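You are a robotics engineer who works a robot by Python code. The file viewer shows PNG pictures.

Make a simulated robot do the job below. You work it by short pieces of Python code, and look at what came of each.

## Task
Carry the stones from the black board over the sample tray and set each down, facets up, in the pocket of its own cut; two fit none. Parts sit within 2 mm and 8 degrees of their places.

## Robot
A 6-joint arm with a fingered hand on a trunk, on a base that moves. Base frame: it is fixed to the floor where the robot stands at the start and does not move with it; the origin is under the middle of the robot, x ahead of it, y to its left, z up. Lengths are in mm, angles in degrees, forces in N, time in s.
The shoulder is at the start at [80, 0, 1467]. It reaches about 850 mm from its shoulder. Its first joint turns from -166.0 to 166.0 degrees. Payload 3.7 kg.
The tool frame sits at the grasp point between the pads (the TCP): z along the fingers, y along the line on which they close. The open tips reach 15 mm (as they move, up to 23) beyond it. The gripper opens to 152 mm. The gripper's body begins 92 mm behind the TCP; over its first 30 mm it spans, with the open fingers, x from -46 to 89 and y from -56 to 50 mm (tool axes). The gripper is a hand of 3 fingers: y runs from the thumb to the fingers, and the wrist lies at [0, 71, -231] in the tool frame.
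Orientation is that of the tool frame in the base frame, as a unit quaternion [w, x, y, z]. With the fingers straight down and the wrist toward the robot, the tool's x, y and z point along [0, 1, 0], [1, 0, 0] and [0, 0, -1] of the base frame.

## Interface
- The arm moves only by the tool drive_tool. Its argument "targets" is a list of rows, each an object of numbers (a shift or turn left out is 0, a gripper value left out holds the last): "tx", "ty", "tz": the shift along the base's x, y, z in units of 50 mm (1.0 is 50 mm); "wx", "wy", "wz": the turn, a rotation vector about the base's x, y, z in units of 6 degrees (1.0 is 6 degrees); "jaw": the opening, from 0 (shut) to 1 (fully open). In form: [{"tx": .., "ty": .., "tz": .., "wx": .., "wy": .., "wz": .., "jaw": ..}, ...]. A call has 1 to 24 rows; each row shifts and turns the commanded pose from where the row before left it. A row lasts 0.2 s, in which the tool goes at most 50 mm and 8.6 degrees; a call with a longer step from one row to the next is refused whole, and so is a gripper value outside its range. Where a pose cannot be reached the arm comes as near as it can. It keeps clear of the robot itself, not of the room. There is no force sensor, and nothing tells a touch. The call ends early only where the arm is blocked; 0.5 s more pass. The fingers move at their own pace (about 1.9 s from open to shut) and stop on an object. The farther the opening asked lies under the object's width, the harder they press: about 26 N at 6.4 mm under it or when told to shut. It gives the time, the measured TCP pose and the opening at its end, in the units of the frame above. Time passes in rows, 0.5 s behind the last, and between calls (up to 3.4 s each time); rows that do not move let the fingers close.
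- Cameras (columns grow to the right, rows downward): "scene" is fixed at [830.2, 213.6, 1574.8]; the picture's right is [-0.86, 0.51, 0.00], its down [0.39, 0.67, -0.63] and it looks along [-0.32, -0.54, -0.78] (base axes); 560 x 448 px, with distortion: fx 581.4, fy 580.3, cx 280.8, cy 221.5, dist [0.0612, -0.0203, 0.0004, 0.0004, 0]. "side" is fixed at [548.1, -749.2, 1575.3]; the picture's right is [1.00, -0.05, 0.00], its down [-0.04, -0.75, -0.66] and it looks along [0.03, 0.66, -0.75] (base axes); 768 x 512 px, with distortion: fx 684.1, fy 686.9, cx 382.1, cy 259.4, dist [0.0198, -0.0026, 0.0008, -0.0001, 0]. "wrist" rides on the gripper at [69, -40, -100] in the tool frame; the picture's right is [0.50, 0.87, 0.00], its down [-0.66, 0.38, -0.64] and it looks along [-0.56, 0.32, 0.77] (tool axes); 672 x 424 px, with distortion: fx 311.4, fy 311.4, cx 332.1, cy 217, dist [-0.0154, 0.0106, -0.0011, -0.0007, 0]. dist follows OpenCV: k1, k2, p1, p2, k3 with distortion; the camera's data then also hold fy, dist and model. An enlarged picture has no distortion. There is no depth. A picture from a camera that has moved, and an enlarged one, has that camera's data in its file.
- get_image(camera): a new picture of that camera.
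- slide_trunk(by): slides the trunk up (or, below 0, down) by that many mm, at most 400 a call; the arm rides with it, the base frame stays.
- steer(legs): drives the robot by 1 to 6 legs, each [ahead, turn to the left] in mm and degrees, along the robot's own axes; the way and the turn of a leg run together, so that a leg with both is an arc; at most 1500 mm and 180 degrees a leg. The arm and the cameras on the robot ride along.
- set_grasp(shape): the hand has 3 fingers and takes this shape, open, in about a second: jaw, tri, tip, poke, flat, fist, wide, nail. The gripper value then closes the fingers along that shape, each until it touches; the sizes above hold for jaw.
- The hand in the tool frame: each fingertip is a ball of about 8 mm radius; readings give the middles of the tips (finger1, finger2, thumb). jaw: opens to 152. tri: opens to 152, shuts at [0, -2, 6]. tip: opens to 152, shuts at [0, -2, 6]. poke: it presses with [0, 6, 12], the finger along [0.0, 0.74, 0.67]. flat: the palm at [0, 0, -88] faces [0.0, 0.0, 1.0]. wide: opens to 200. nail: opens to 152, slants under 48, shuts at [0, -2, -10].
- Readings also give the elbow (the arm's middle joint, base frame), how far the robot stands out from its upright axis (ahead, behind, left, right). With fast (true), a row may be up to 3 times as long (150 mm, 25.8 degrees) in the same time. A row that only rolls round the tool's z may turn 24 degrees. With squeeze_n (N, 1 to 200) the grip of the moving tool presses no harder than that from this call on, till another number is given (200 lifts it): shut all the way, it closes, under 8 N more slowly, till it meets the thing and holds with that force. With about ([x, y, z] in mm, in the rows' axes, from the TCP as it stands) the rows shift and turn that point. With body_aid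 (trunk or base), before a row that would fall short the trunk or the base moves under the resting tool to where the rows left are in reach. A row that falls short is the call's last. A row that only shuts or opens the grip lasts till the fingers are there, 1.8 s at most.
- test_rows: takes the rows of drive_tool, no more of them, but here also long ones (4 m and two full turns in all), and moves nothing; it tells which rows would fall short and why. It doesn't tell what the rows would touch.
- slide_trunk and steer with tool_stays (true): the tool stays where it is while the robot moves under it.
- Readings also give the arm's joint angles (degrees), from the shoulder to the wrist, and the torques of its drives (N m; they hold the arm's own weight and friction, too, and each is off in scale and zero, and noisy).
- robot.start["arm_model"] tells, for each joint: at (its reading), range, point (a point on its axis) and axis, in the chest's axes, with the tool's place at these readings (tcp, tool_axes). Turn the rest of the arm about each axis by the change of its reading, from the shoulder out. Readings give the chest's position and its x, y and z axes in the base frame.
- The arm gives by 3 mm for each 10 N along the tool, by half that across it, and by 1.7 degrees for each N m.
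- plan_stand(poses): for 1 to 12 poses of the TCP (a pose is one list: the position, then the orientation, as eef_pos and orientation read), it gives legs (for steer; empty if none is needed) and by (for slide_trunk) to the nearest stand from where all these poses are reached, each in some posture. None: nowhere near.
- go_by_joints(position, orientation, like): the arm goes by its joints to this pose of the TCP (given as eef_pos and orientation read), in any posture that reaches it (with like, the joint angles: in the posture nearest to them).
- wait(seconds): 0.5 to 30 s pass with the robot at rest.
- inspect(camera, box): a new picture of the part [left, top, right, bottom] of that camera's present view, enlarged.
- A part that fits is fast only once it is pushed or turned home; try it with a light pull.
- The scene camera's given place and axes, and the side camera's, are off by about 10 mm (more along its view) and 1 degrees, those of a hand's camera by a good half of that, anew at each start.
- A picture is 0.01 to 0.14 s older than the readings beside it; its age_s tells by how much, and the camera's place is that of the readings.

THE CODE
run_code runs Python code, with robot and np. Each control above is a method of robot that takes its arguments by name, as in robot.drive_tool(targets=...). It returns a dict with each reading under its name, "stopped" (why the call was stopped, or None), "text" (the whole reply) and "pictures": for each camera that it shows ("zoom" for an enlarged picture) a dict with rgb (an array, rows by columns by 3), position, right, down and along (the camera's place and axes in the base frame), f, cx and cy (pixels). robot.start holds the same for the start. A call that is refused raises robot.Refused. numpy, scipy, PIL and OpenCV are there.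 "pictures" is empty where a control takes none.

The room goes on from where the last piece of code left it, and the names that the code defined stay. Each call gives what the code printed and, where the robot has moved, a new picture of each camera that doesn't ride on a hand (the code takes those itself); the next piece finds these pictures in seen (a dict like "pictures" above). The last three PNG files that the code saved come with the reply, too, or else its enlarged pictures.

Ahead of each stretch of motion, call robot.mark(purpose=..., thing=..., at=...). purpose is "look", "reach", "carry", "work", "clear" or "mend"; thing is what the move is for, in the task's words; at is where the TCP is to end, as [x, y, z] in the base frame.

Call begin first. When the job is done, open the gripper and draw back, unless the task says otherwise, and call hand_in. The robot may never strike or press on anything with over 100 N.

Request:
begin()

```text
The code runs in /workdir/runs/start0.
t: 0.0
eef_pos: [292.0, -434.3, 988.1]
orientation: [0.0, 0.707, 0.707, 0.0]
grip_width: 151.7
shape: jaw
fingertips: [[73.3, 42.5, 6.0], [-72.9, 41.6, 5.5], [0.0, -84.4, 6.1]]
joint angles: [56.9, 42.0, 0.0, 51.7, -35.9, -113.5, -65.7]
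joint torques: [-1.56, 22.16, 0.06, 4.84, -0.41, -0.14, -0.12]
elbow: [217.1, -211.5, 1235.8]
trunk travel left (down, up): [-828.0, 12.0]
robot x, y, heading: [2.1, 0.7, 0.2]
stands out: [422.0, 268.0, 304.0, 519.0]
chest position: [0.8, 0.3, 1466.5]
chest axes: [[1.0, 0.0, 0.0], [0.0, 1.0, 0.0002], [0.0, -0.0002, 1.0]]
at 0 s; pictures: scene, side
```

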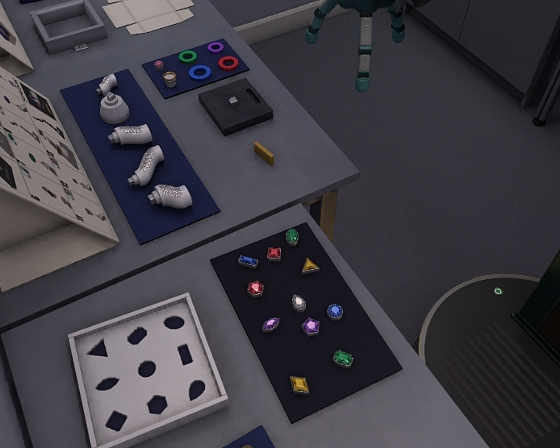

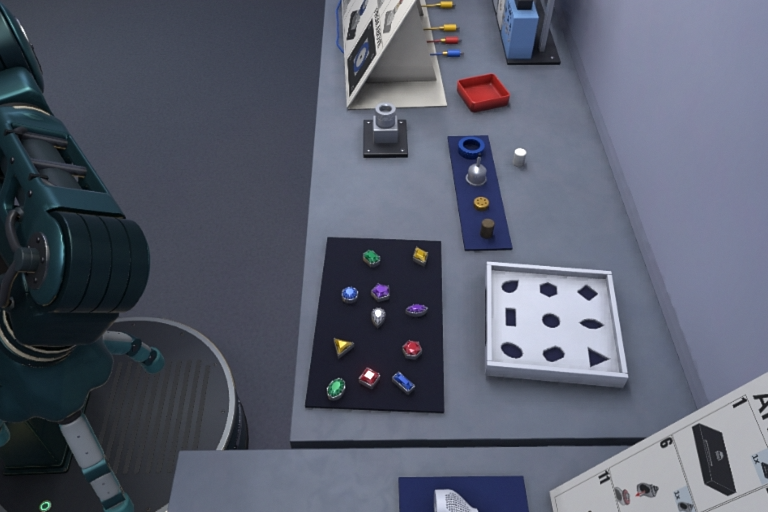

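```python
print(robot.start.keys())
for k,v in robot.start.items():
    if k not in('pictures',): print(k, v)
for c,p in robot.start['pictures'].items():
    print(c,{k:v for k,v in p.items() if k!='rgb'})
r=robot.inspect(camera='side',box=[295,225,455,425]); zs1=r['pictures']['zoom']
print({k:v for k,v in zs1.items() if k!='rgb'}, zs1['rgb'].shape)
r=robot.inspect(camera='side',box=[475,250,640,400]); zs2=r['pictures']['zoom']
print(r['text'])
```

```text
dict_keys(['stopped', 'text', 't', 'eef_pos', 'orientation', 'grip_width', 'shape', 'fingertips', 'joint angles', 'joint torques', 'elbow', 'trunk travel left (down, up)', 'robot x, y, heading', 'stands out', 'chest position', 'chest axes', 'pictures', 'arm_model'])
stopped None
text t: 0.0
eef_pos: [292.0, -434.3, 988.1]
orientation: [0.0, 0.707, 0.707, 0.0]
grip_width: 151.7
shape: jaw
fingertips: [[73.3, 42.5, 6.0], [-72.9, 41.6, 5.5], [0.0, -84.4, 6.1]]
joint angles: [56.9, 42.0, 0.0, 51.7, -35.9, -113.5, -65.7]
joint torques: [-1.56, 22.16, 0.06, 4.84, -0.41, -0.14, -0.12]
elbow: [217.1, -211.5, 1235.8]
trunk travel left (down, up): [-828.0, 12.0]
robot x, y, heading: [2.1, 0.7, 0.2]
stands out: [422.0, 268.0, 304.0, 519.0]
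chest position: [0.8, 0.3, 1466.5]
chest axes: [[1.0, 0.0, 0.0], [0.0, 1.0, 0.0002], [0.0, -0.0002, 1.0]]
t 0.0
eef_pos [292.0, -434.3, 988.1]
orientation [0.0, 0.707, 0.707, 0.0]
grip_width 151.7
shape jaw
fingertips [[73.3, 42.5, 6.0], [-72.9, 41.6, 5.5], [0.0, -84.4, 6.1]]
joint angles [56.9, 42.0, 0.0, 51.7, -35.9, -113.5, -65.7]
joint torques [-1.56, 22.16, 0.06, 4.84, -0.41, -0.14, -0.12]
elbow [217.1, -211.5, 1235.8]
trunk travel left (down, up) [-828.0, 12.0]
robot x, y, heading [2.1, 0.7, 0.2]
stands out [422.0, 268.0, 304.0, 519.0]
chest position [0.8, 0.3, 1466.5]
chest axes [[1.0, 0.0, 0.0], [0.0, 1.0, 0.0002], [0.0, -0.0002, 1.0]]
arm_model {'at': [56.91, 41.96, 0.0, 51.71, -35.95, -113.54, -65.75], 'range': [[-164.0, 164.0], [-66.0, 124.0], [0.0, 0.0], [2.0, 147.0], [-164.0, 164.0], [-115.0, 55.0], [-172.0, 172.0]], 'point': [[80.0, 0.2, 98.3], [80.0, 0.2, 0.1], [117.4, -57.1, -76.1], [218.8, -212.8, -230.3], [265.7, -284.7, -259.9], [362.6, -433.5, -248.4], [317.6, -433.5, -302.1]], 'axis': [[0.0, -0.0002, -1.0], [-0.8378, -0.546, 0.0001], [0.0, 0.0, 0.0], [-0.8378, -0.546, 0.0001], [0.5448, -0.8361, 0.0642], [-0.6988, -0.4104, 0.5859], [-0.6426, 0.0002, -0.7662]], 'slides': [False, False, False, False, False, False, False], 'tcp': [292.0, -433.5, -479.0], 'tool_axes': [[0.0004, 1.0, 0.0], [1.0, -0.0004, 0.0003], [0.0003, 0.0, -1.0]]}
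scene {'position': array([ 830.2,  213.6, 1574.8]), 'right': array([-0.8624,  0.5063,  0.    ]), 'down': array([ 0.3944,  0.6718, -0.627 ]), 'along': array([-0.3174, -0.5407, -0.7791]), 'f': 581.4, 'cx': 280.8, 'cy': 221.5, 'fy': 580.3, 'dist': array([ 0.0612, -0.0203,  0.0004,  0.0004,  0.    ]), 'model': 'radial', 'age_s': 0.042}
wrist {'position': array([ 252.6, -366. , 1086.9]), 'right': array([8.662e-01, 4.995e-01, 6.000e-04]), 'down': array([ 0.3815, -0.6623,  0.6448]), 'along': array([ 0.3225, -0.5584, -0.7644]), 'f': 311.4, 'cx': 332.1, 'cy': 217.0, 'fy': 311.4, 'dist': array([-0.0154,  0.0106, -0.0011, -0.0007,  0.    ]), 'model': 'radial', 'age_s': 0.045}
side {'position': array([ 548.1, -749.2, 1575.3]), 'right': array([ 0.9987, -0.0518,  0.    ]), 'down': array([-0.0388, -0.748 , -0.6626]), 'along': array([ 0.0343,  0.6617, -0.749 ]), 'f': 684.1, 'cx': 382.1, 'cy': 259.4, 'fy': 686.9, 'dist': array([ 0.0198, -0.0026,  0.0008, -0.0001,  0.    ]), 'model': 'radial', 'age_s': 0.036}
{'position': array([ 548.1, -749.2, 1575.3]), 'right': array([ 0.9987, -0.0518,  0.    ]), 'down': array([-0.0388, -0.748 , -0.6626]), 'along': array([ 0.0343,  0.6617, -0.749 ]), 'f': 1760.9, 'cx': 402.1, 'cy': 88.0, 'age_s': 0.036} (512, 768, 3)
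3.43 times; it has an f, cx and cy of its own
at 0 s; pictures: 002_zoom.png, 003_zoom.png
```

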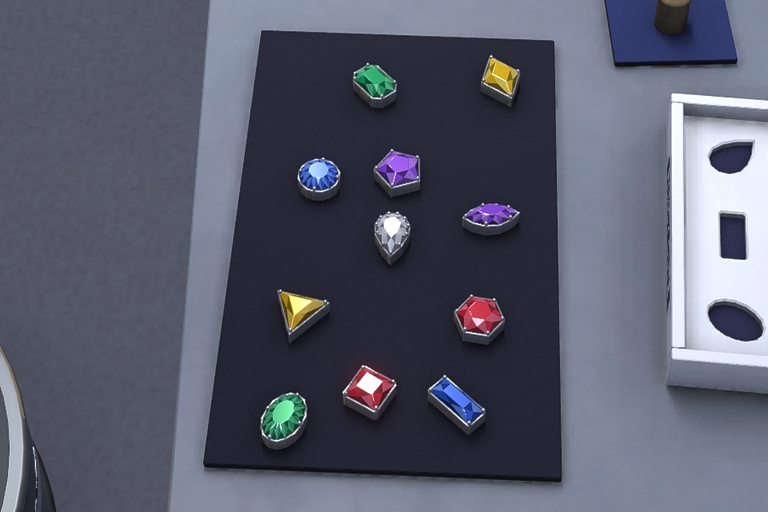

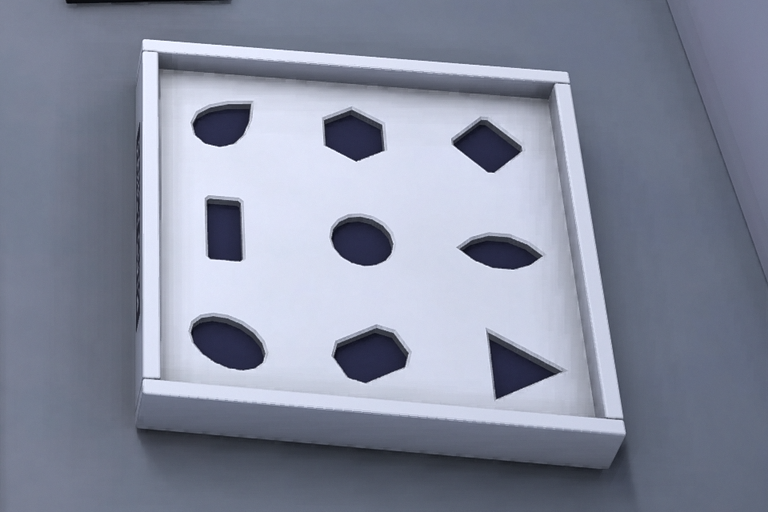

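```python
from PIL import Image
import cv2
r=robot.inspect(camera='scene',box=[205,215,410,425]); zc1=r['pictures']['zoom']
r=robot.inspect(camera='scene',box=[60,285,240,448]); zc2=r['pictures']['zoom']
Image.fromarray(zc1['rgb']).save('a.png');Image.fromarray(zc2['rgb']).save('b.png')
Image.fromarray(robot.start['pictures']['wrist']['rgb']).save('c.png')
print(zc1['rgb'].shape)
```

```text
(445, 560, 3)
at 0 s; pictures: a.png, b.png, c.png
```

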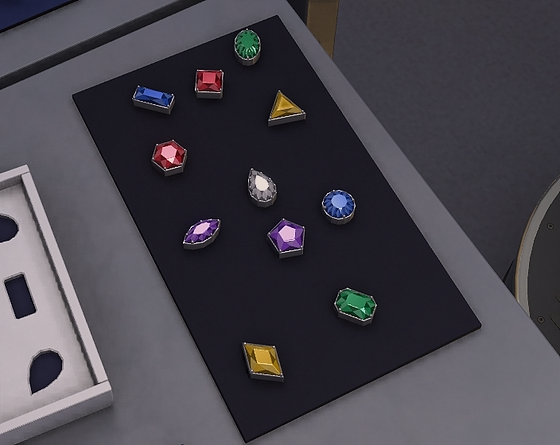

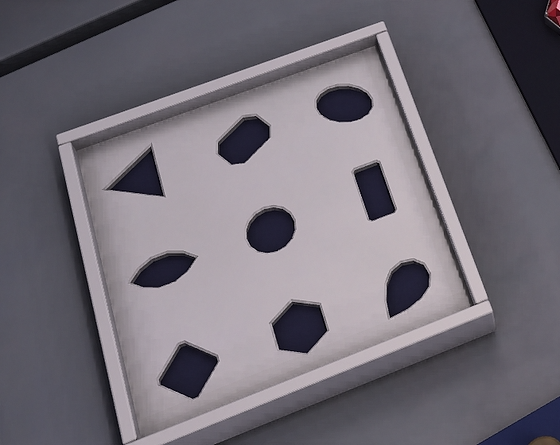

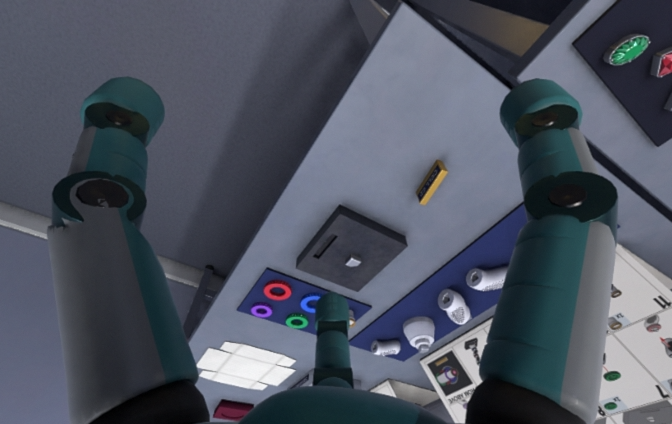

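```python
def zoom(cam,box):
    return robot.inspect(camera=cam,box=[float(b) for b in box])['pictures']['zoom']
def mosaic(cam,x0,y0,x1,y1,S=6):
    P=robot.start['pictures'][cam]; H,W=P['rgb'].shape[:2]
    bw,bh=W/S,H/S
    F=P['f']*S
    # mosaic in ideal pinhole frame
    cx=(P['cx']-x0)*S; cy=(P['cy']-y0)*S
    MW,MH=int((x1-x0)*S),int((y1-y0)*S)
    acc=np.zeros((MH,MW,3));wt=np.zeros((MH,MW))
    nx=int(np.ceil((x1-x0-bw)/(bw*0.85)))+1; ny=int(np.ceil((y1-y0-bh)/(bh*0.85)))+1
    for xa in np.linspace(x0,x1-bw,max(nx,1)):
        for ya in np.linspace(y0,y1-bh,max(ny,1)):
            z=zoom(cam,[xa,ya,min(xa+bw,W),min(ya+bh,H)])
            s=F/z['f']
            M=np.array([[s,0,cx-s*z['cx']],[0,s,cy-s*z['cy']]])
            h,w=z['rgb'].shape[:2]
            wy=np.minimum(np.arange(h)+1,h-np.arange(h))[:,None];wx=np.minimum(np.arange(w)+1,w-np.arange(w))[None,:]
            ww=(np.clip(np.minimum(wy,wx)-3,0,30)).astype(np.float32)
            im=cv2.warpAffine(z['rgb'].astype(np.float32),M,(MW,MH),flags=cv2.INTER_CUBIC,borderMode=cv2.BORDER_REPLICATE)
            wv=cv2.warpAffine(ww,M,(MW,MH))
            acc+=im*wv[...,None];wt+=wv
            print(cam,round(xa),round(ya),z['rgb'].shape,z['f'],z['cx'],z['cy'])
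    im=np.clip(acc/np.maximum(wt,1e-6)[...,None],0,255).astype(np.uint8)
    return dict(rgb=im,f=F,cx=cx,cy=cy,position=P['position'],right=P['right'],down=P['down'],along=P['along'])
MS=mosaic('side',285,215,655,455)
MC=mosaic('scene',55,205,420,448)
Image.fromarray(MS['rgb']).save('ms.png');Image.fromarray(MC['rgb']).save('mc.png')
print(MS['rgb'].shape,MC['rgb'].shape)
```

```text
side 285 215 (512, 768, 3) 4106.6 582.3 266.4
side 285 267 (512, 768, 3) 4106.6 582.3 -41.9
side 285 318 (512, 768, 3) 4106.6 582.3 -349.4
side 285 370 (512, 768, 3) 4109.2 582.2 -657.5
side 366 215 (512, 768, 3) 4104.0 98.5 266.3
side 366 267 (512, 768, 3) 4106.6 98.5 -41.9
side 366 318 (512, 768, 3) 4106.6 98.5 -349.4
side 366 370 (512, 768, 3) 4111.8 98.1 -657.8
side 446 215 (512, 768, 3) 4111.8 -385.8 266.4
side 446 267 (512, 768, 3) 4111.8 -385.8 -42.0
side 446 318 (512, 768, 3) 4111.8 -385.3 -349.9
side 446 370 (512, 768, 3) 4114.4 -385.5 -657.9
side 527 215 (512, 768, 3) 4124.9 -873.0 266.4
side 527 267 (512, 768, 3) 4124.9 -872.5 -42.5
side 527 318 (512, 768, 3) 4122.2 -871.5 -350.4
side 527 370 (512, 768, 3) 4124.9 -871.5 -659.2
scene 55 205 (445, 560, 3) 3472.5 1343.1 98.4
scene 55 261 (445, 560, 3) 3468.7 1341.0 -234.4
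scene 55 317 (445, 560, 3) 3480.0 1342.5 -568.4
scene 55 373 (445, 560, 3) 3495.1 1344.7 -903.1
scene 123 205 (445, 560, 3) 3465.0 940.9 98.2
scene 123 261 (445, 560, 3) 3468.7 941.2 -235.8
scene 123 317 (445, 560, 3) 3480.0 941.8 -570.3
scene 123 373 (445, 560, 3) 3506.5 945.4 -909.9
scene 191 205 (445, 560, 3) 3465.0 537.6 98.2
scene 191 261 (445, 560, 3) 3468.7 537.9 -236.3
scene 191 317 (445, 560, 3) 3491.3 539.1 -574.1
scene 191 373 (445, 560, 3) 3503.7 539.5 -910.7
scene 259 205 (445, 560, 3) 3465.0 133.1 98.2
scene 259 261 (445, 560, 3) 3468.7 133.0 -236.3
scene 259 317 (445, 560, 3) 3491.3 132.3 -574.1
scene 259 373 (445, 560, 3) 3509.7 132.0 -912.6
scene 327 205 (445, 560, 3) 3465.0 -270.1 98.2
scene 327 261 (445, 560, 3) 3468.7 -270.2 -235.8
scene 327 317 (445, 560, 3) 3480.0 -271.0 -570.8
scene 327 373 (445, 560, 3) 3506.5 -273.7 -910.4
(1440, 2220, 3) (1458, 2190, 3)
at 0 s; pictures: none, as the robot has not moved
```

View /workdir/runs/start0/ms.png

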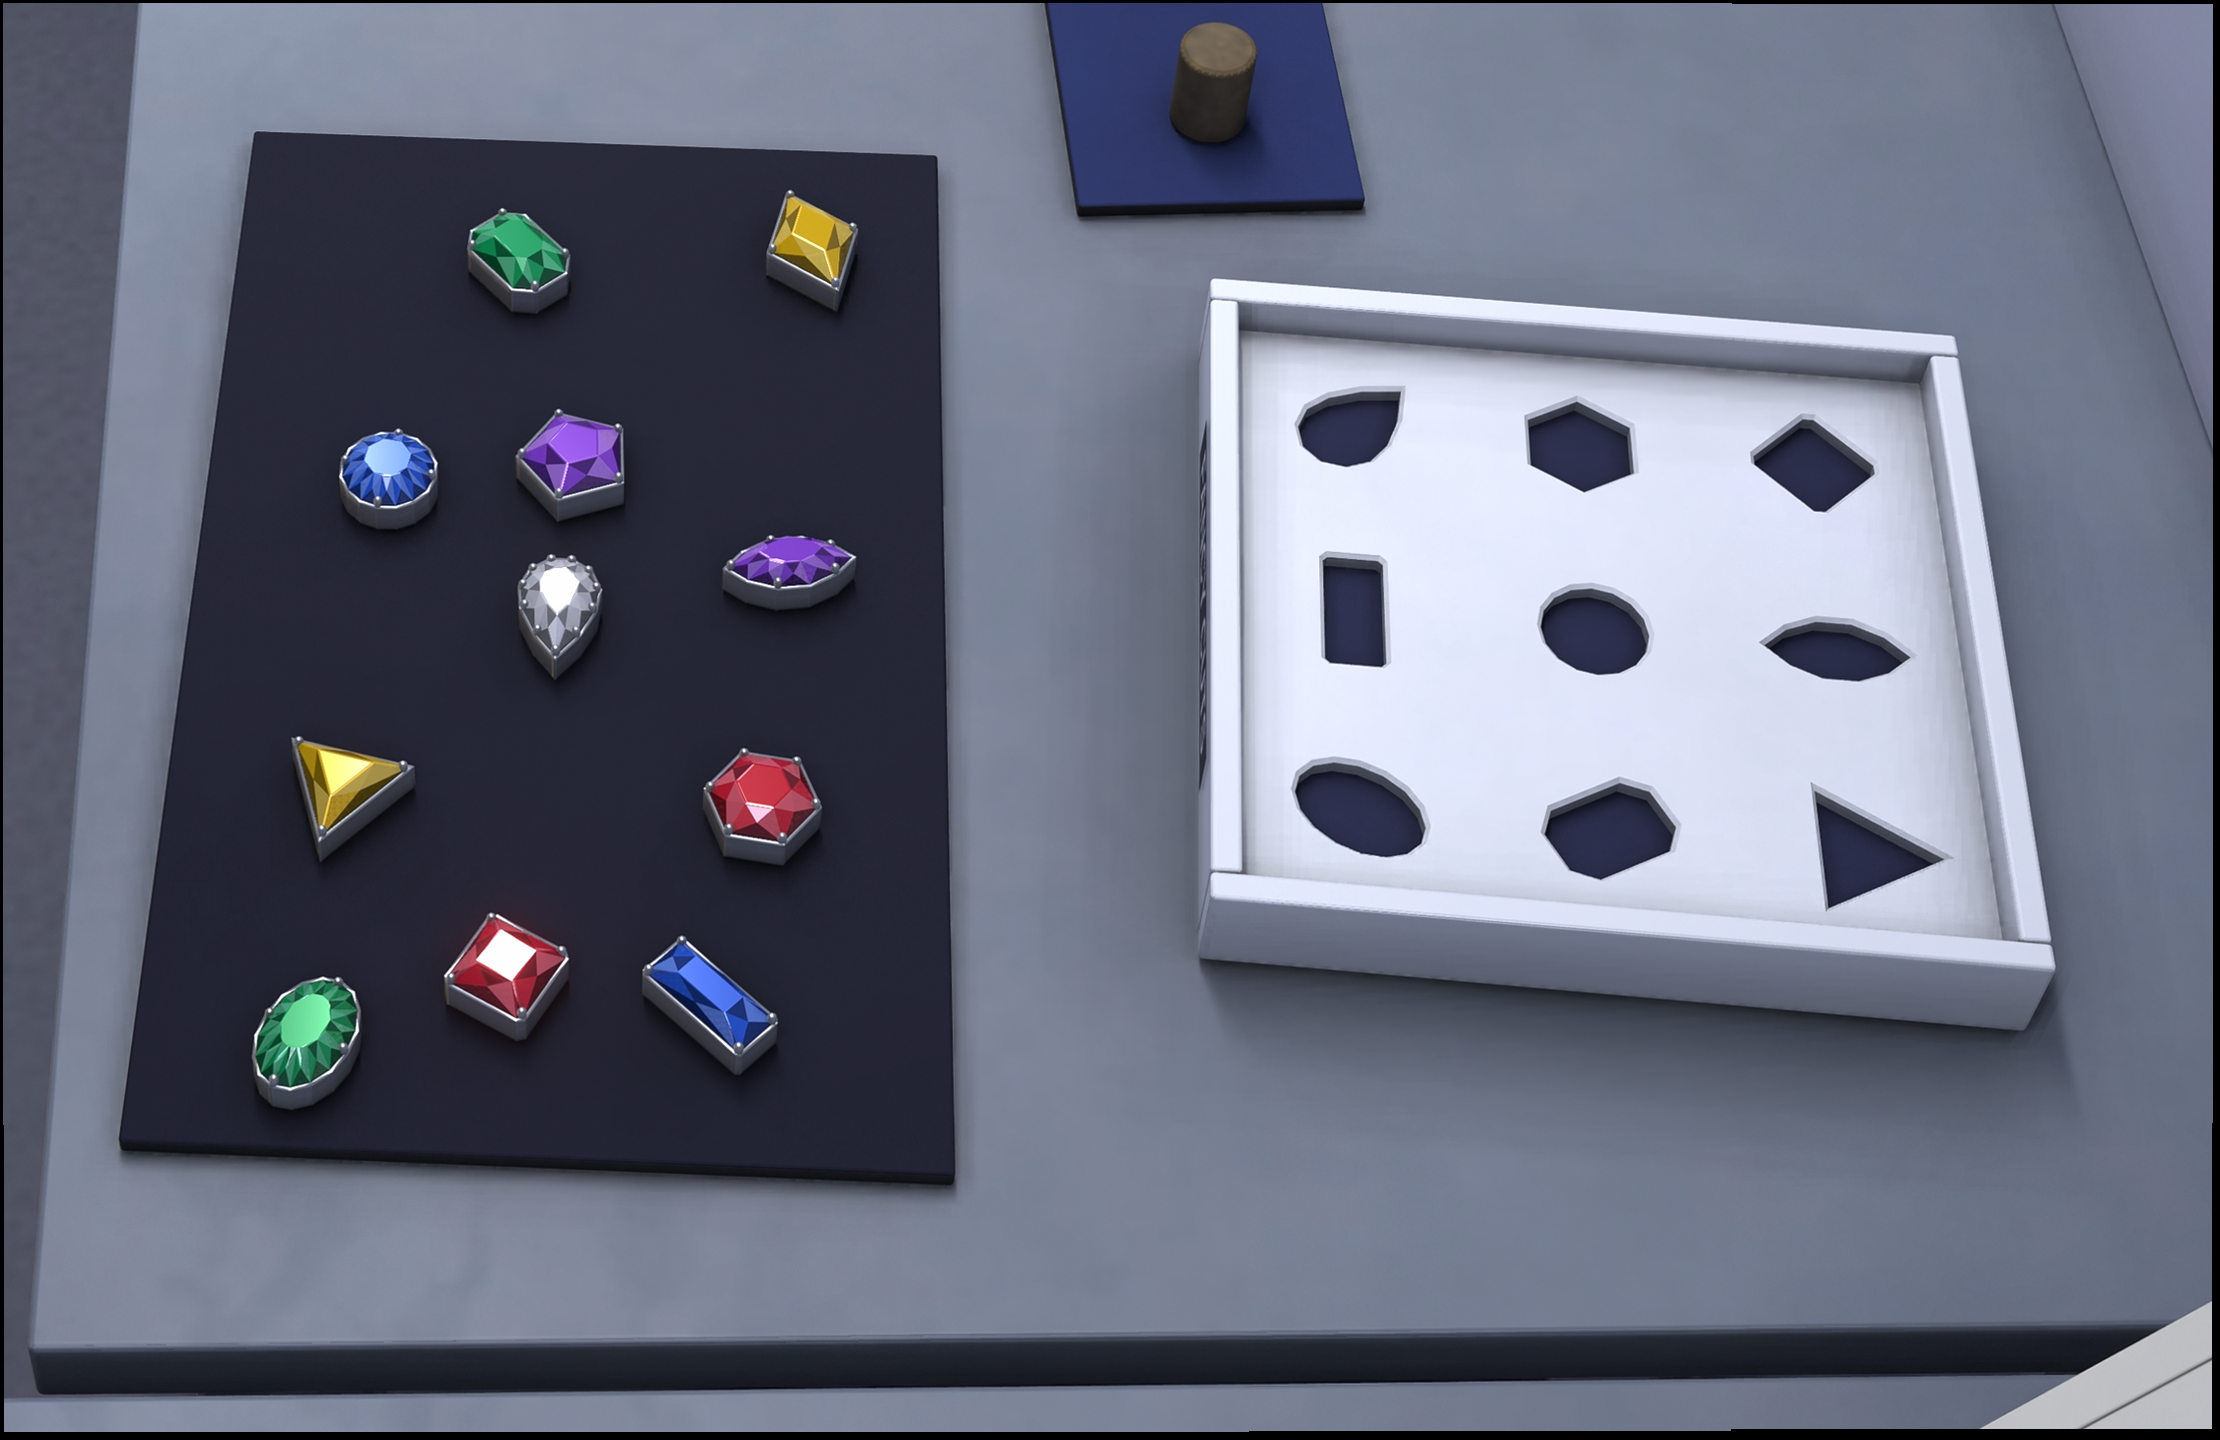

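View /workdir/runs/start0/mc.png

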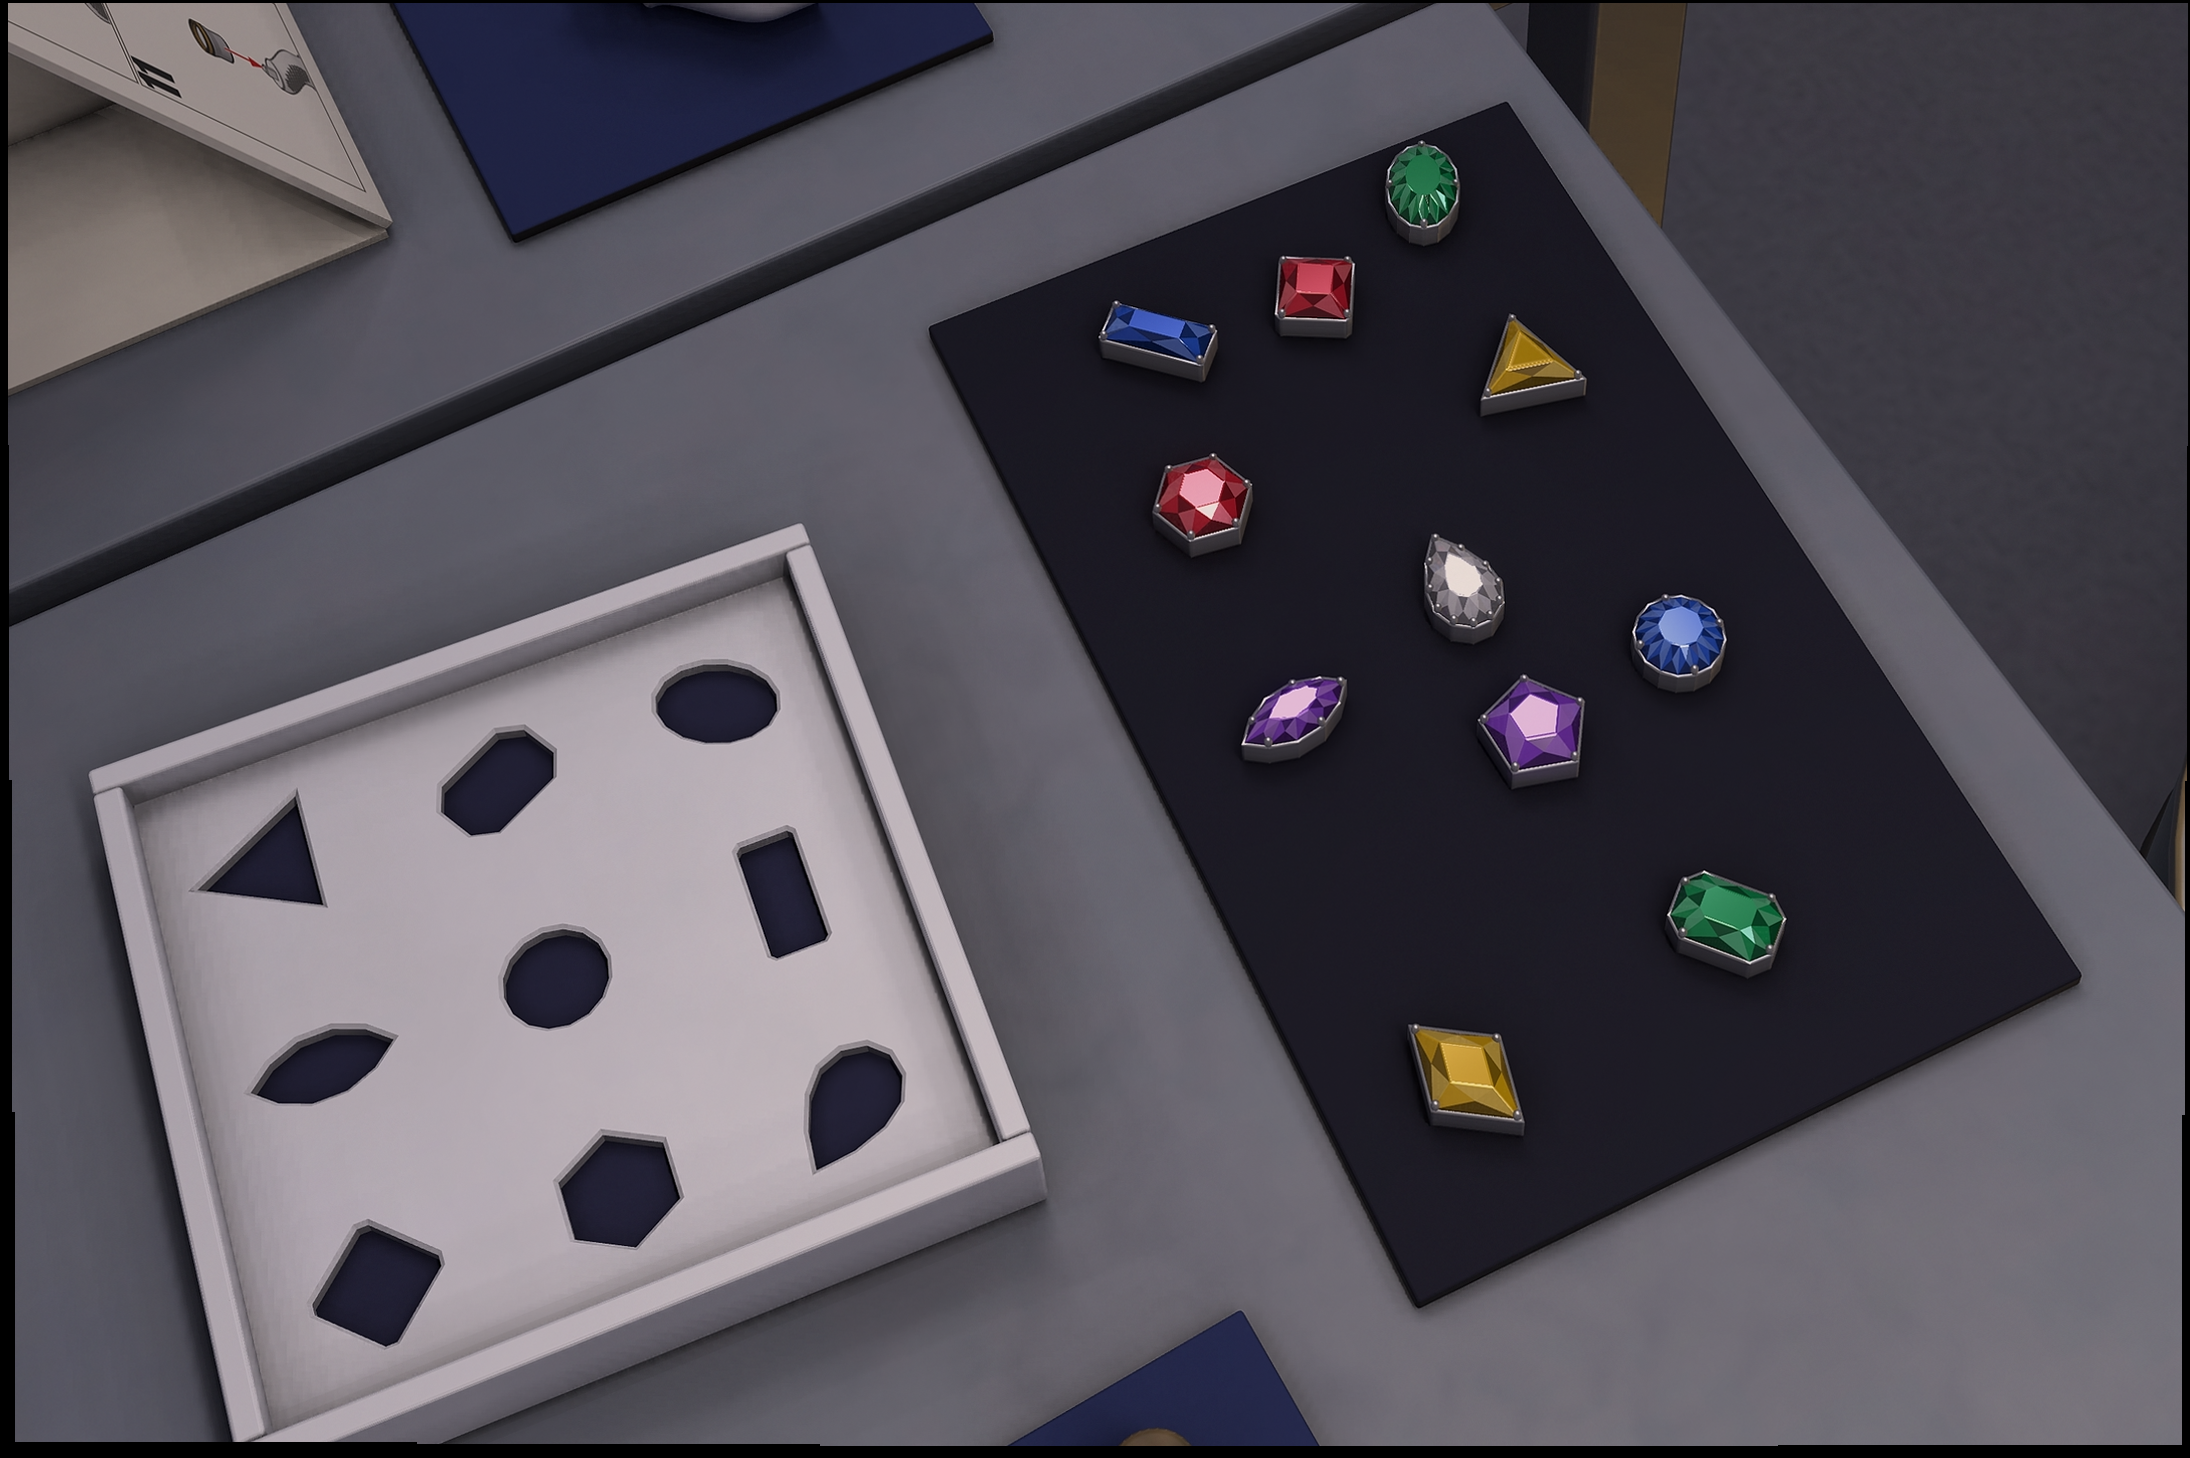

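```python
from scipy.spatial.transform import Rotation as Rot
from scipy.optimize import least_squares
pr={ # side xy, scene xy
'rhomb':[(790,194,1518,1113),(853,227,1435,1103),(836,283,1416,1027),(772,249,1497,1037)],
'penta':[(559,493,1524,678),(521,454,1581,700),(558,412,1575,755),(618,427,1515,767),(619,475,1483,720)],
'tri':[(321,831,1512,318),(299,740,1578,374),(403,765,1488,392)],
'hex':[(728,828,1213,457),(709,786,1248,483),(744,752,1236,522),(797,761,1191,534),(816,801,1157,507),(782,837,1168,468)],
'square':[(521,1012,1283,258),(449,977,1348,259),(491,916,1348,315),(562,950,1282,314)],
'bag':[(738,1046,1116,304),(648,968,1212,327),(682,940,1200,358),(773,1019,1103,336)],
'emer':[(535,286,1686,880),(472,243,1772,897),(502,212,1770,950),(565,252,1682,933)],
'oval':[(273,1079,1421,144),(268,1012,1456,185),(338,981,1424,223),(343,1047,1389,182)],
'round':[(377,501,1665,598),(344,461,1720,622),(398,432,1695,670),(432,472,1638,645)]}
board=[(256,132,2081,975),(937,156,1419,1303),(120,1139,1507,102),(954,1174,930,327)]
pk=[(1827,910,297,789),(1811,783,327,907),(1953,857,189,891),(1759,642,398,1036),(1916,657,247,1093),(1405,386,814,1174),
(1584,492,602,1129),(1527,464,667,1137),(1524,415,684,1197),(1577,396,637,1249),(1634,425,573,1241),(1638,473,554,1182)]
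def camR(p):
    R=np.array([p['right'],p['down'],p['along']],float); u,s,v=np.linalg.svd(R); return u@v
def adj(p,d):
    q=dict(p); R=camR(p)@Rot.from_rotvec(np.radians(d[3:6])).as_matrix().T
    q['position']=np.array(p['position'])+d[:3]; q['right'],q['down'],q['along']=R; return q
def proj(p,X):
    X=np.atleast_2d(X); R=np.array([p['right'],p['down'],p['along']]); c=(X-p['position'])@R.T
    x=c[:,0]/c[:,2];y=c[:,1]/c[:,2]
    if p.get('dist') is not None:
        k1,k2,p1,p2,k3=p['dist']; r2=x*x+y*y; g=1+k1*r2+k2*r2**2+k3*r2**3
        x,y=x*g+2*p1*x*y+p2*(r2+2*x*x), y*g+p1*(r2+2*y*y)+2*p2*x*y
    return np.stack([p['f']*x+p['cx'],p.get('fy',p['f'])*y+p['cy']],1)
def ray(p,uv):
    uv=np.atleast_2d(uv).astype(float)
    if p.get('dist') is not None:
        K=np.array([[p['f'],0,p['cx']],[0,p['fy'],p['cy']],[0,0,1]]); n=cv2.undistortPoints(uv.reshape(-1,1,2),K,np.array(p['dist'],float)).reshape(-1,2)
    else: n=(uv-[p['cx'],p['cy']])/p['f']
    d=np.c_[n,np.ones(len(n))]@np.array([p['right'],p['down'],p['along']]); return d/np.linalg.norm(d,axis=1)[:,None]
def onz(p,uv,z):
    d=ray(p,uv); return p['position']+d*((z-p['position'][2])/d[:,2])[:,None]
def tri(ps,uvs):
    A=np.zeros((3,3));b=np.zeros(3)
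    for p,uv in zip(ps,uvs):
        d=ray(p,uv)[0];M=np.eye(3)-np.outer(d,d);A+=M;b+=M@p['position']
    return np.linalg.solve(A,b)
obs=[];grp=[]
for k,v in pr.items(): obs+=v; grp+=[0]*len(v)
obs+=board;grp+=[1]*4;obs+=pk;grp+=[2]*len(pk)
obs=np.array(obs,float);grp=np.array(grp)
X0=np.array([tri([MS,MC],[o[:2],o[2:]]) for o in obs])
print([ (X0[grp==g,2].mean(),X0[grp==g,2].std()) for g in range(3)])
def res(x):
    s=adj(MS,x[:6]);c=adj(MC,x[6:12]);X=np.c_[x[15:].reshape(-1,2),x[12:15][grp]]
    return np.r_[(proj(s,X)-obs[:,:2]).ravel(),(proj(c,X)-obs[:,2:]).ravel(),x[:3]/8,x[3:6]/0.7,x[6:9]/8,x[9:12]/0.7]
x0=np.r_[np.zeros(12),[X0[grp==g,2].mean() for g in range(3)],X0[:,:2].ravel()]
sol=least_squares(res,x0);x=sol.x
np.set_printoptions(precision=2,suppress=True,linewidth=150)
print(x[:15],np.sqrt(np.mean(sol.fun[:-12]**2)),np.abs(sol.fun).max())
S1=adj(MS,x[:6]);C1=adj(MC,x[6:12])
X1=np.array([tri([S1,C1],[o[:2],o[2:]]) for o in obs]);print(X1)
```

```text
[(np.float64(803.9146735787843), np.float64(0.7678579990265728)), (np.float64(793.4937092535621), np.float64(1.8802914590657465)), (np.float64(799.9314029680644), np.float64(0.7733894033730296))]
[  0.06   0.01  -3.37   0.11  -0.22   0.61  -0.05  -0.01   3.38   0.43  -0.22  -0.62 796.9  786.2  798.01] 0.4913282119649884 1.7385354210314006
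[[ 633.52  -38.91  797.18]
 [ 648.73  -50.89  797.15]
 [ 642.77  -69.22  796.67]
 [ 627.6   -57.23  796.71]
 [ 570.64 -134.09  796.83]
 [ 561.79 -121.54  796.7 ]
 [ 571.45 -109.21  797.24]
 [ 585.92 -114.25  796.92]
 [ 585.6  -129.31  796.94]
 [ 513.53 -228.8   796.57]
 [ 508.43 -204.01  797.01]
 [ 532.16 -211.71  796.8 ]
 [ 605.25 -231.75  796.83]
 [ 601.51 -220.1   796.73]
 [ 610.13 -211.25  796.94]
 [ 622.   -214.15  796.91]
 [ 625.57 -225.59  797.35]
 [ 617.19 -234.76  797.05]
 [ 557.04 -277.85  797.24]
 [ 541.69 -268.39  797.11]
 [ 551.21 -252.68  796.51]
 [ 566.55 -262.14  796.66]
 [ 603.73 -288.06  797.08]
 [ 585.2  -267.85  797.28]
 [ 592.99 -260.84  797.08]
 [ 611.71 -281.13  796.28]
 [ 566.96  -67.41  796.76]
 [ 551.64  -52.81  797.25]
 [ 559.67  -42.    796.69]
 [ 575.26  -56.43  796.8 ]
 [ 503.4  -292.18  796.92]
 [ 502.23 -275.19  796.26]
 [ 517.3  -268.25  796.84]
 [ 518.39 -285.11  797.33]
 [ 526.96 -134.91  796.8 ]
 [ 518.93 -121.99  796.54]
 [ 532.23 -113.71  796.84]
 [ 540.5  -126.9   797.2 ]
 [ 495.65   -1.45  786.3 ]
 [ 674.27  -16.46  785.9 ]
 [ 469.82 -299.28  786.35]
 [ 648.4  -314.66  786.28]
 [ 847.01 -263.53  798.01]
 [ 851.77 -229.84  798.01]
 [ 878.8  -250.9   798.12]
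 [ 849.15 -190.12  798.04]
 [ 884.69 -195.41  797.53]
 [ 779.87 -109.56  798.15]
 [ 817.18 -144.38  798.29]
 [ 805.16 -135.04  798.01]
 [ 807.5  -119.91  798.18]
 [ 821.63 -114.39  798.18]
 [ 833.54 -123.76  797.87]
 [ 831.62 -138.67  797.78]]
at 0 s; pictures: none, as the robot has not moved
```

```python
def rect(p,x0,x1,y0,y1,z,s=8):
    xs=x0+(np.arange(int((x1-x0)*s))+0.5)/s; ys=y1-(np.arange(int((y1-y0)*s))+0.5)/s
    XX,YY=np.meshgrid(xs,ys); uv=proj(p,np.c_[XX.ravel(),YY.ravel(),np.full(XX.size,z)]).astype(np.float32)
    return cv2.remap(p['rgb'],uv[:,0].reshape(XX.shape),uv[:,1].reshape(XX.shape),cv2.INTER_CUBIC)
def save(im,n): Image.fromarray(np.clip(im,0,255).astype(np.uint8)).save(n)
def crop(p,x0,y0,x1,y1,s=4):
    return cv2.resize(p['rgb'][y0:y1,x0:x1],None,fx=s,fy=s,interpolation=cv2.INTER_CUBIC)
save(np.hstack([rect(S1,730,900,-280,-100,798,6),rect(C1,730,900,-280,-100,798,6)]),'a.png')
save(np.hstack([crop(S1,1780,760,1980,930,5),crop(C1,160,760,360,930,5)]),'b.png')
save(np.hstack([crop(S1,260,710,460,880,5),crop(C1,1430,280,1630,450,5)]),'c.png')
```

```text
at 0 s; pictures: b.png, c.png
```

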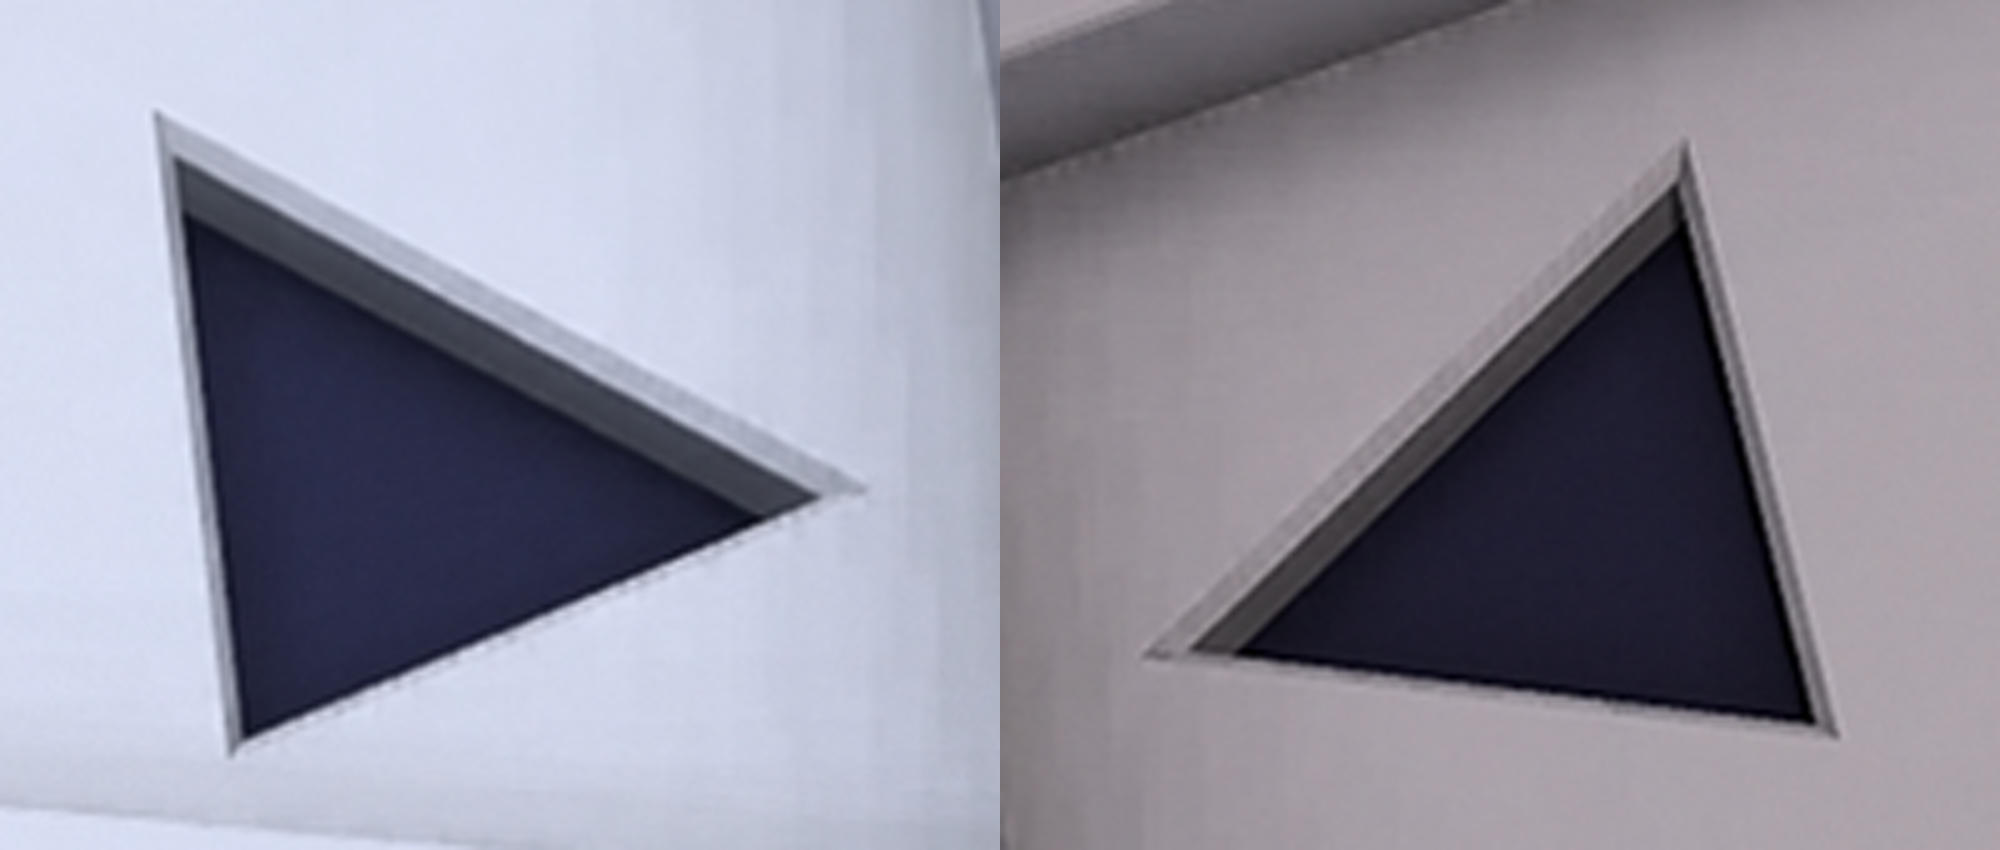

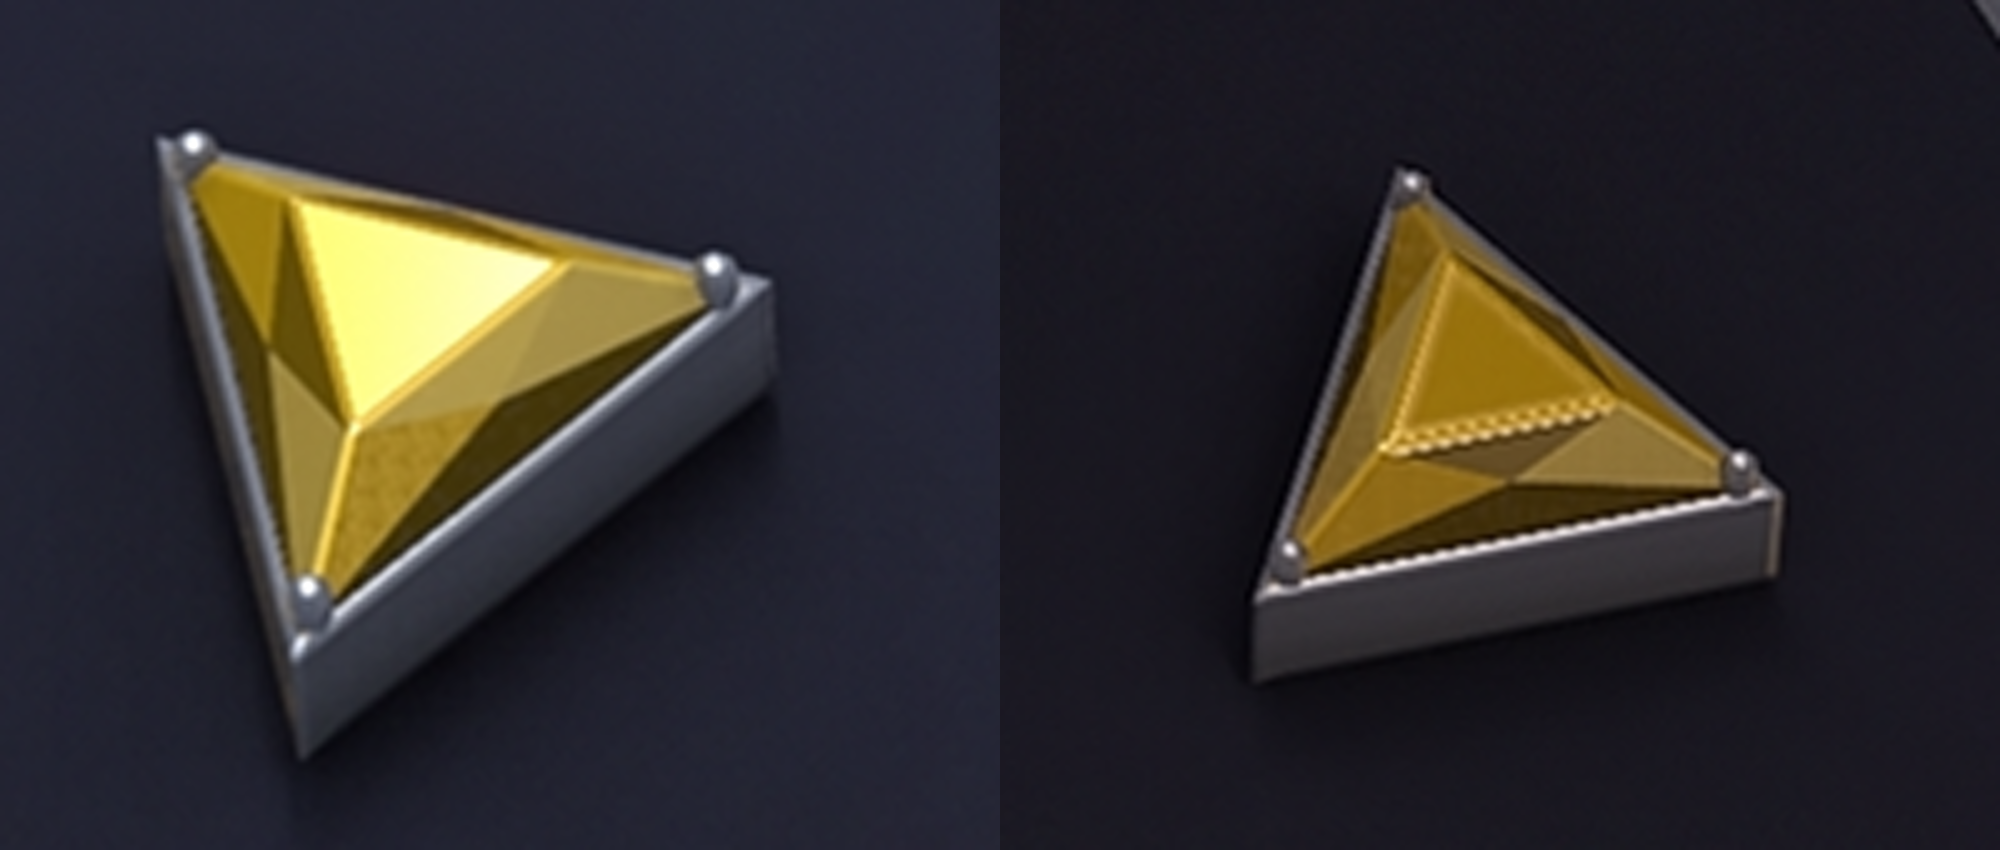

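```python
def zc(u,v,x0,y0,s=5): return ((u+0.5)/s-0.5+x0,(v+0.5)/s-0.5+y0)
def depth_below(p,X,uv):
    zs=np.arange(-20,20,0.05); e=[np.linalg.norm(proj(p,X+[0,0,z])[0]-uv) for z in zs]; return zs[np.argmin(e)],min(e)
# triangle stone: top corners
A=tri([S1,C1],[zc(297,655,260,710),zc(398,168,1430,280)]);B=tri([S1,C1],[zc(157,137,260,710),zc(783,497,1430,280)]);C=tri([S1,C1],[zc(773,281,260,710),zc(254,603,1430,280)])
print(A,B,C,np.linalg.norm(A-B),np.linalg.norm(C-B),np.linalg.norm(A-C))
print(depth_below(S1,A,zc(302,762,260,710)),depth_below(C1,C,zc(254,684,1430,280)),depth_below(C1,B,zc(776,574,1430,280)))
print('table',tri([S1,C1],[zc(352,430,260,710),zc(452,257,1430,280)]),tri([S1,C1],[zc(563,261,260,710),zc(390,450,1430,280)]))
# pocket: outer, inner corners
for nm,a,b in [('o',(155,110),(838,738)),('i',(175,158),(815,722)),('o',(870,492),(140,657)),('i',(822,496),(190,650)),('o',(230,757),(687,138)),('i',(246,738),(678,182))]:
    X=tri([S1,C1],[zc(*a,1780,760),zc(*b,160,760)]);print(nm,X)
X=onz(S1,zc(175,158,1780,760),796.8)[0];print(X,depth_below(S1,X,zc(185,215,1780,760)))
save(np.hstack([rect(S1,730,900,-280,-100,798,6),rect(C1,730,900,-280,-100,798,6)]),'d.png')
save(np.hstack([rect(S1,480,670,-310,-20,795,5),rect(C1,480,670,-310,-20,795,5)]),'e.png')
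```

```text
[ 513.06 -230.91  795.91] [ 506.69 -202.23  795.65] [ 534.76 -211.2   795.56] 29.37690088302565 29.46607172179288 29.315244966418614
(np.float64(-8.649999999999839), np.float64(0.5984156308000524)) (np.float64(-7.899999999999828), np.float64(0.7865942542798305)) (np.float64(-7.549999999999823), np.float64(0.24702428963591375))
table [ 515.64 -221.91  800.44] [ 525.23 -213.08  800.45]
o [ 851.71 -229.62  798.25]
i [ 852.39 -231.56  797.22]
o [ 879.01 -251.11  798.  ]
i [ 876.99 -250.73  797.24]
o [ 846.72 -263.87  798.14]
i [ 847.98 -262.36  797.26]
[ 852.45 -231.27  796.8 ] (np.float64(-3.6499999999997677), np.float64(6.102331172900839))
at 0 s; pictures: e.png
```

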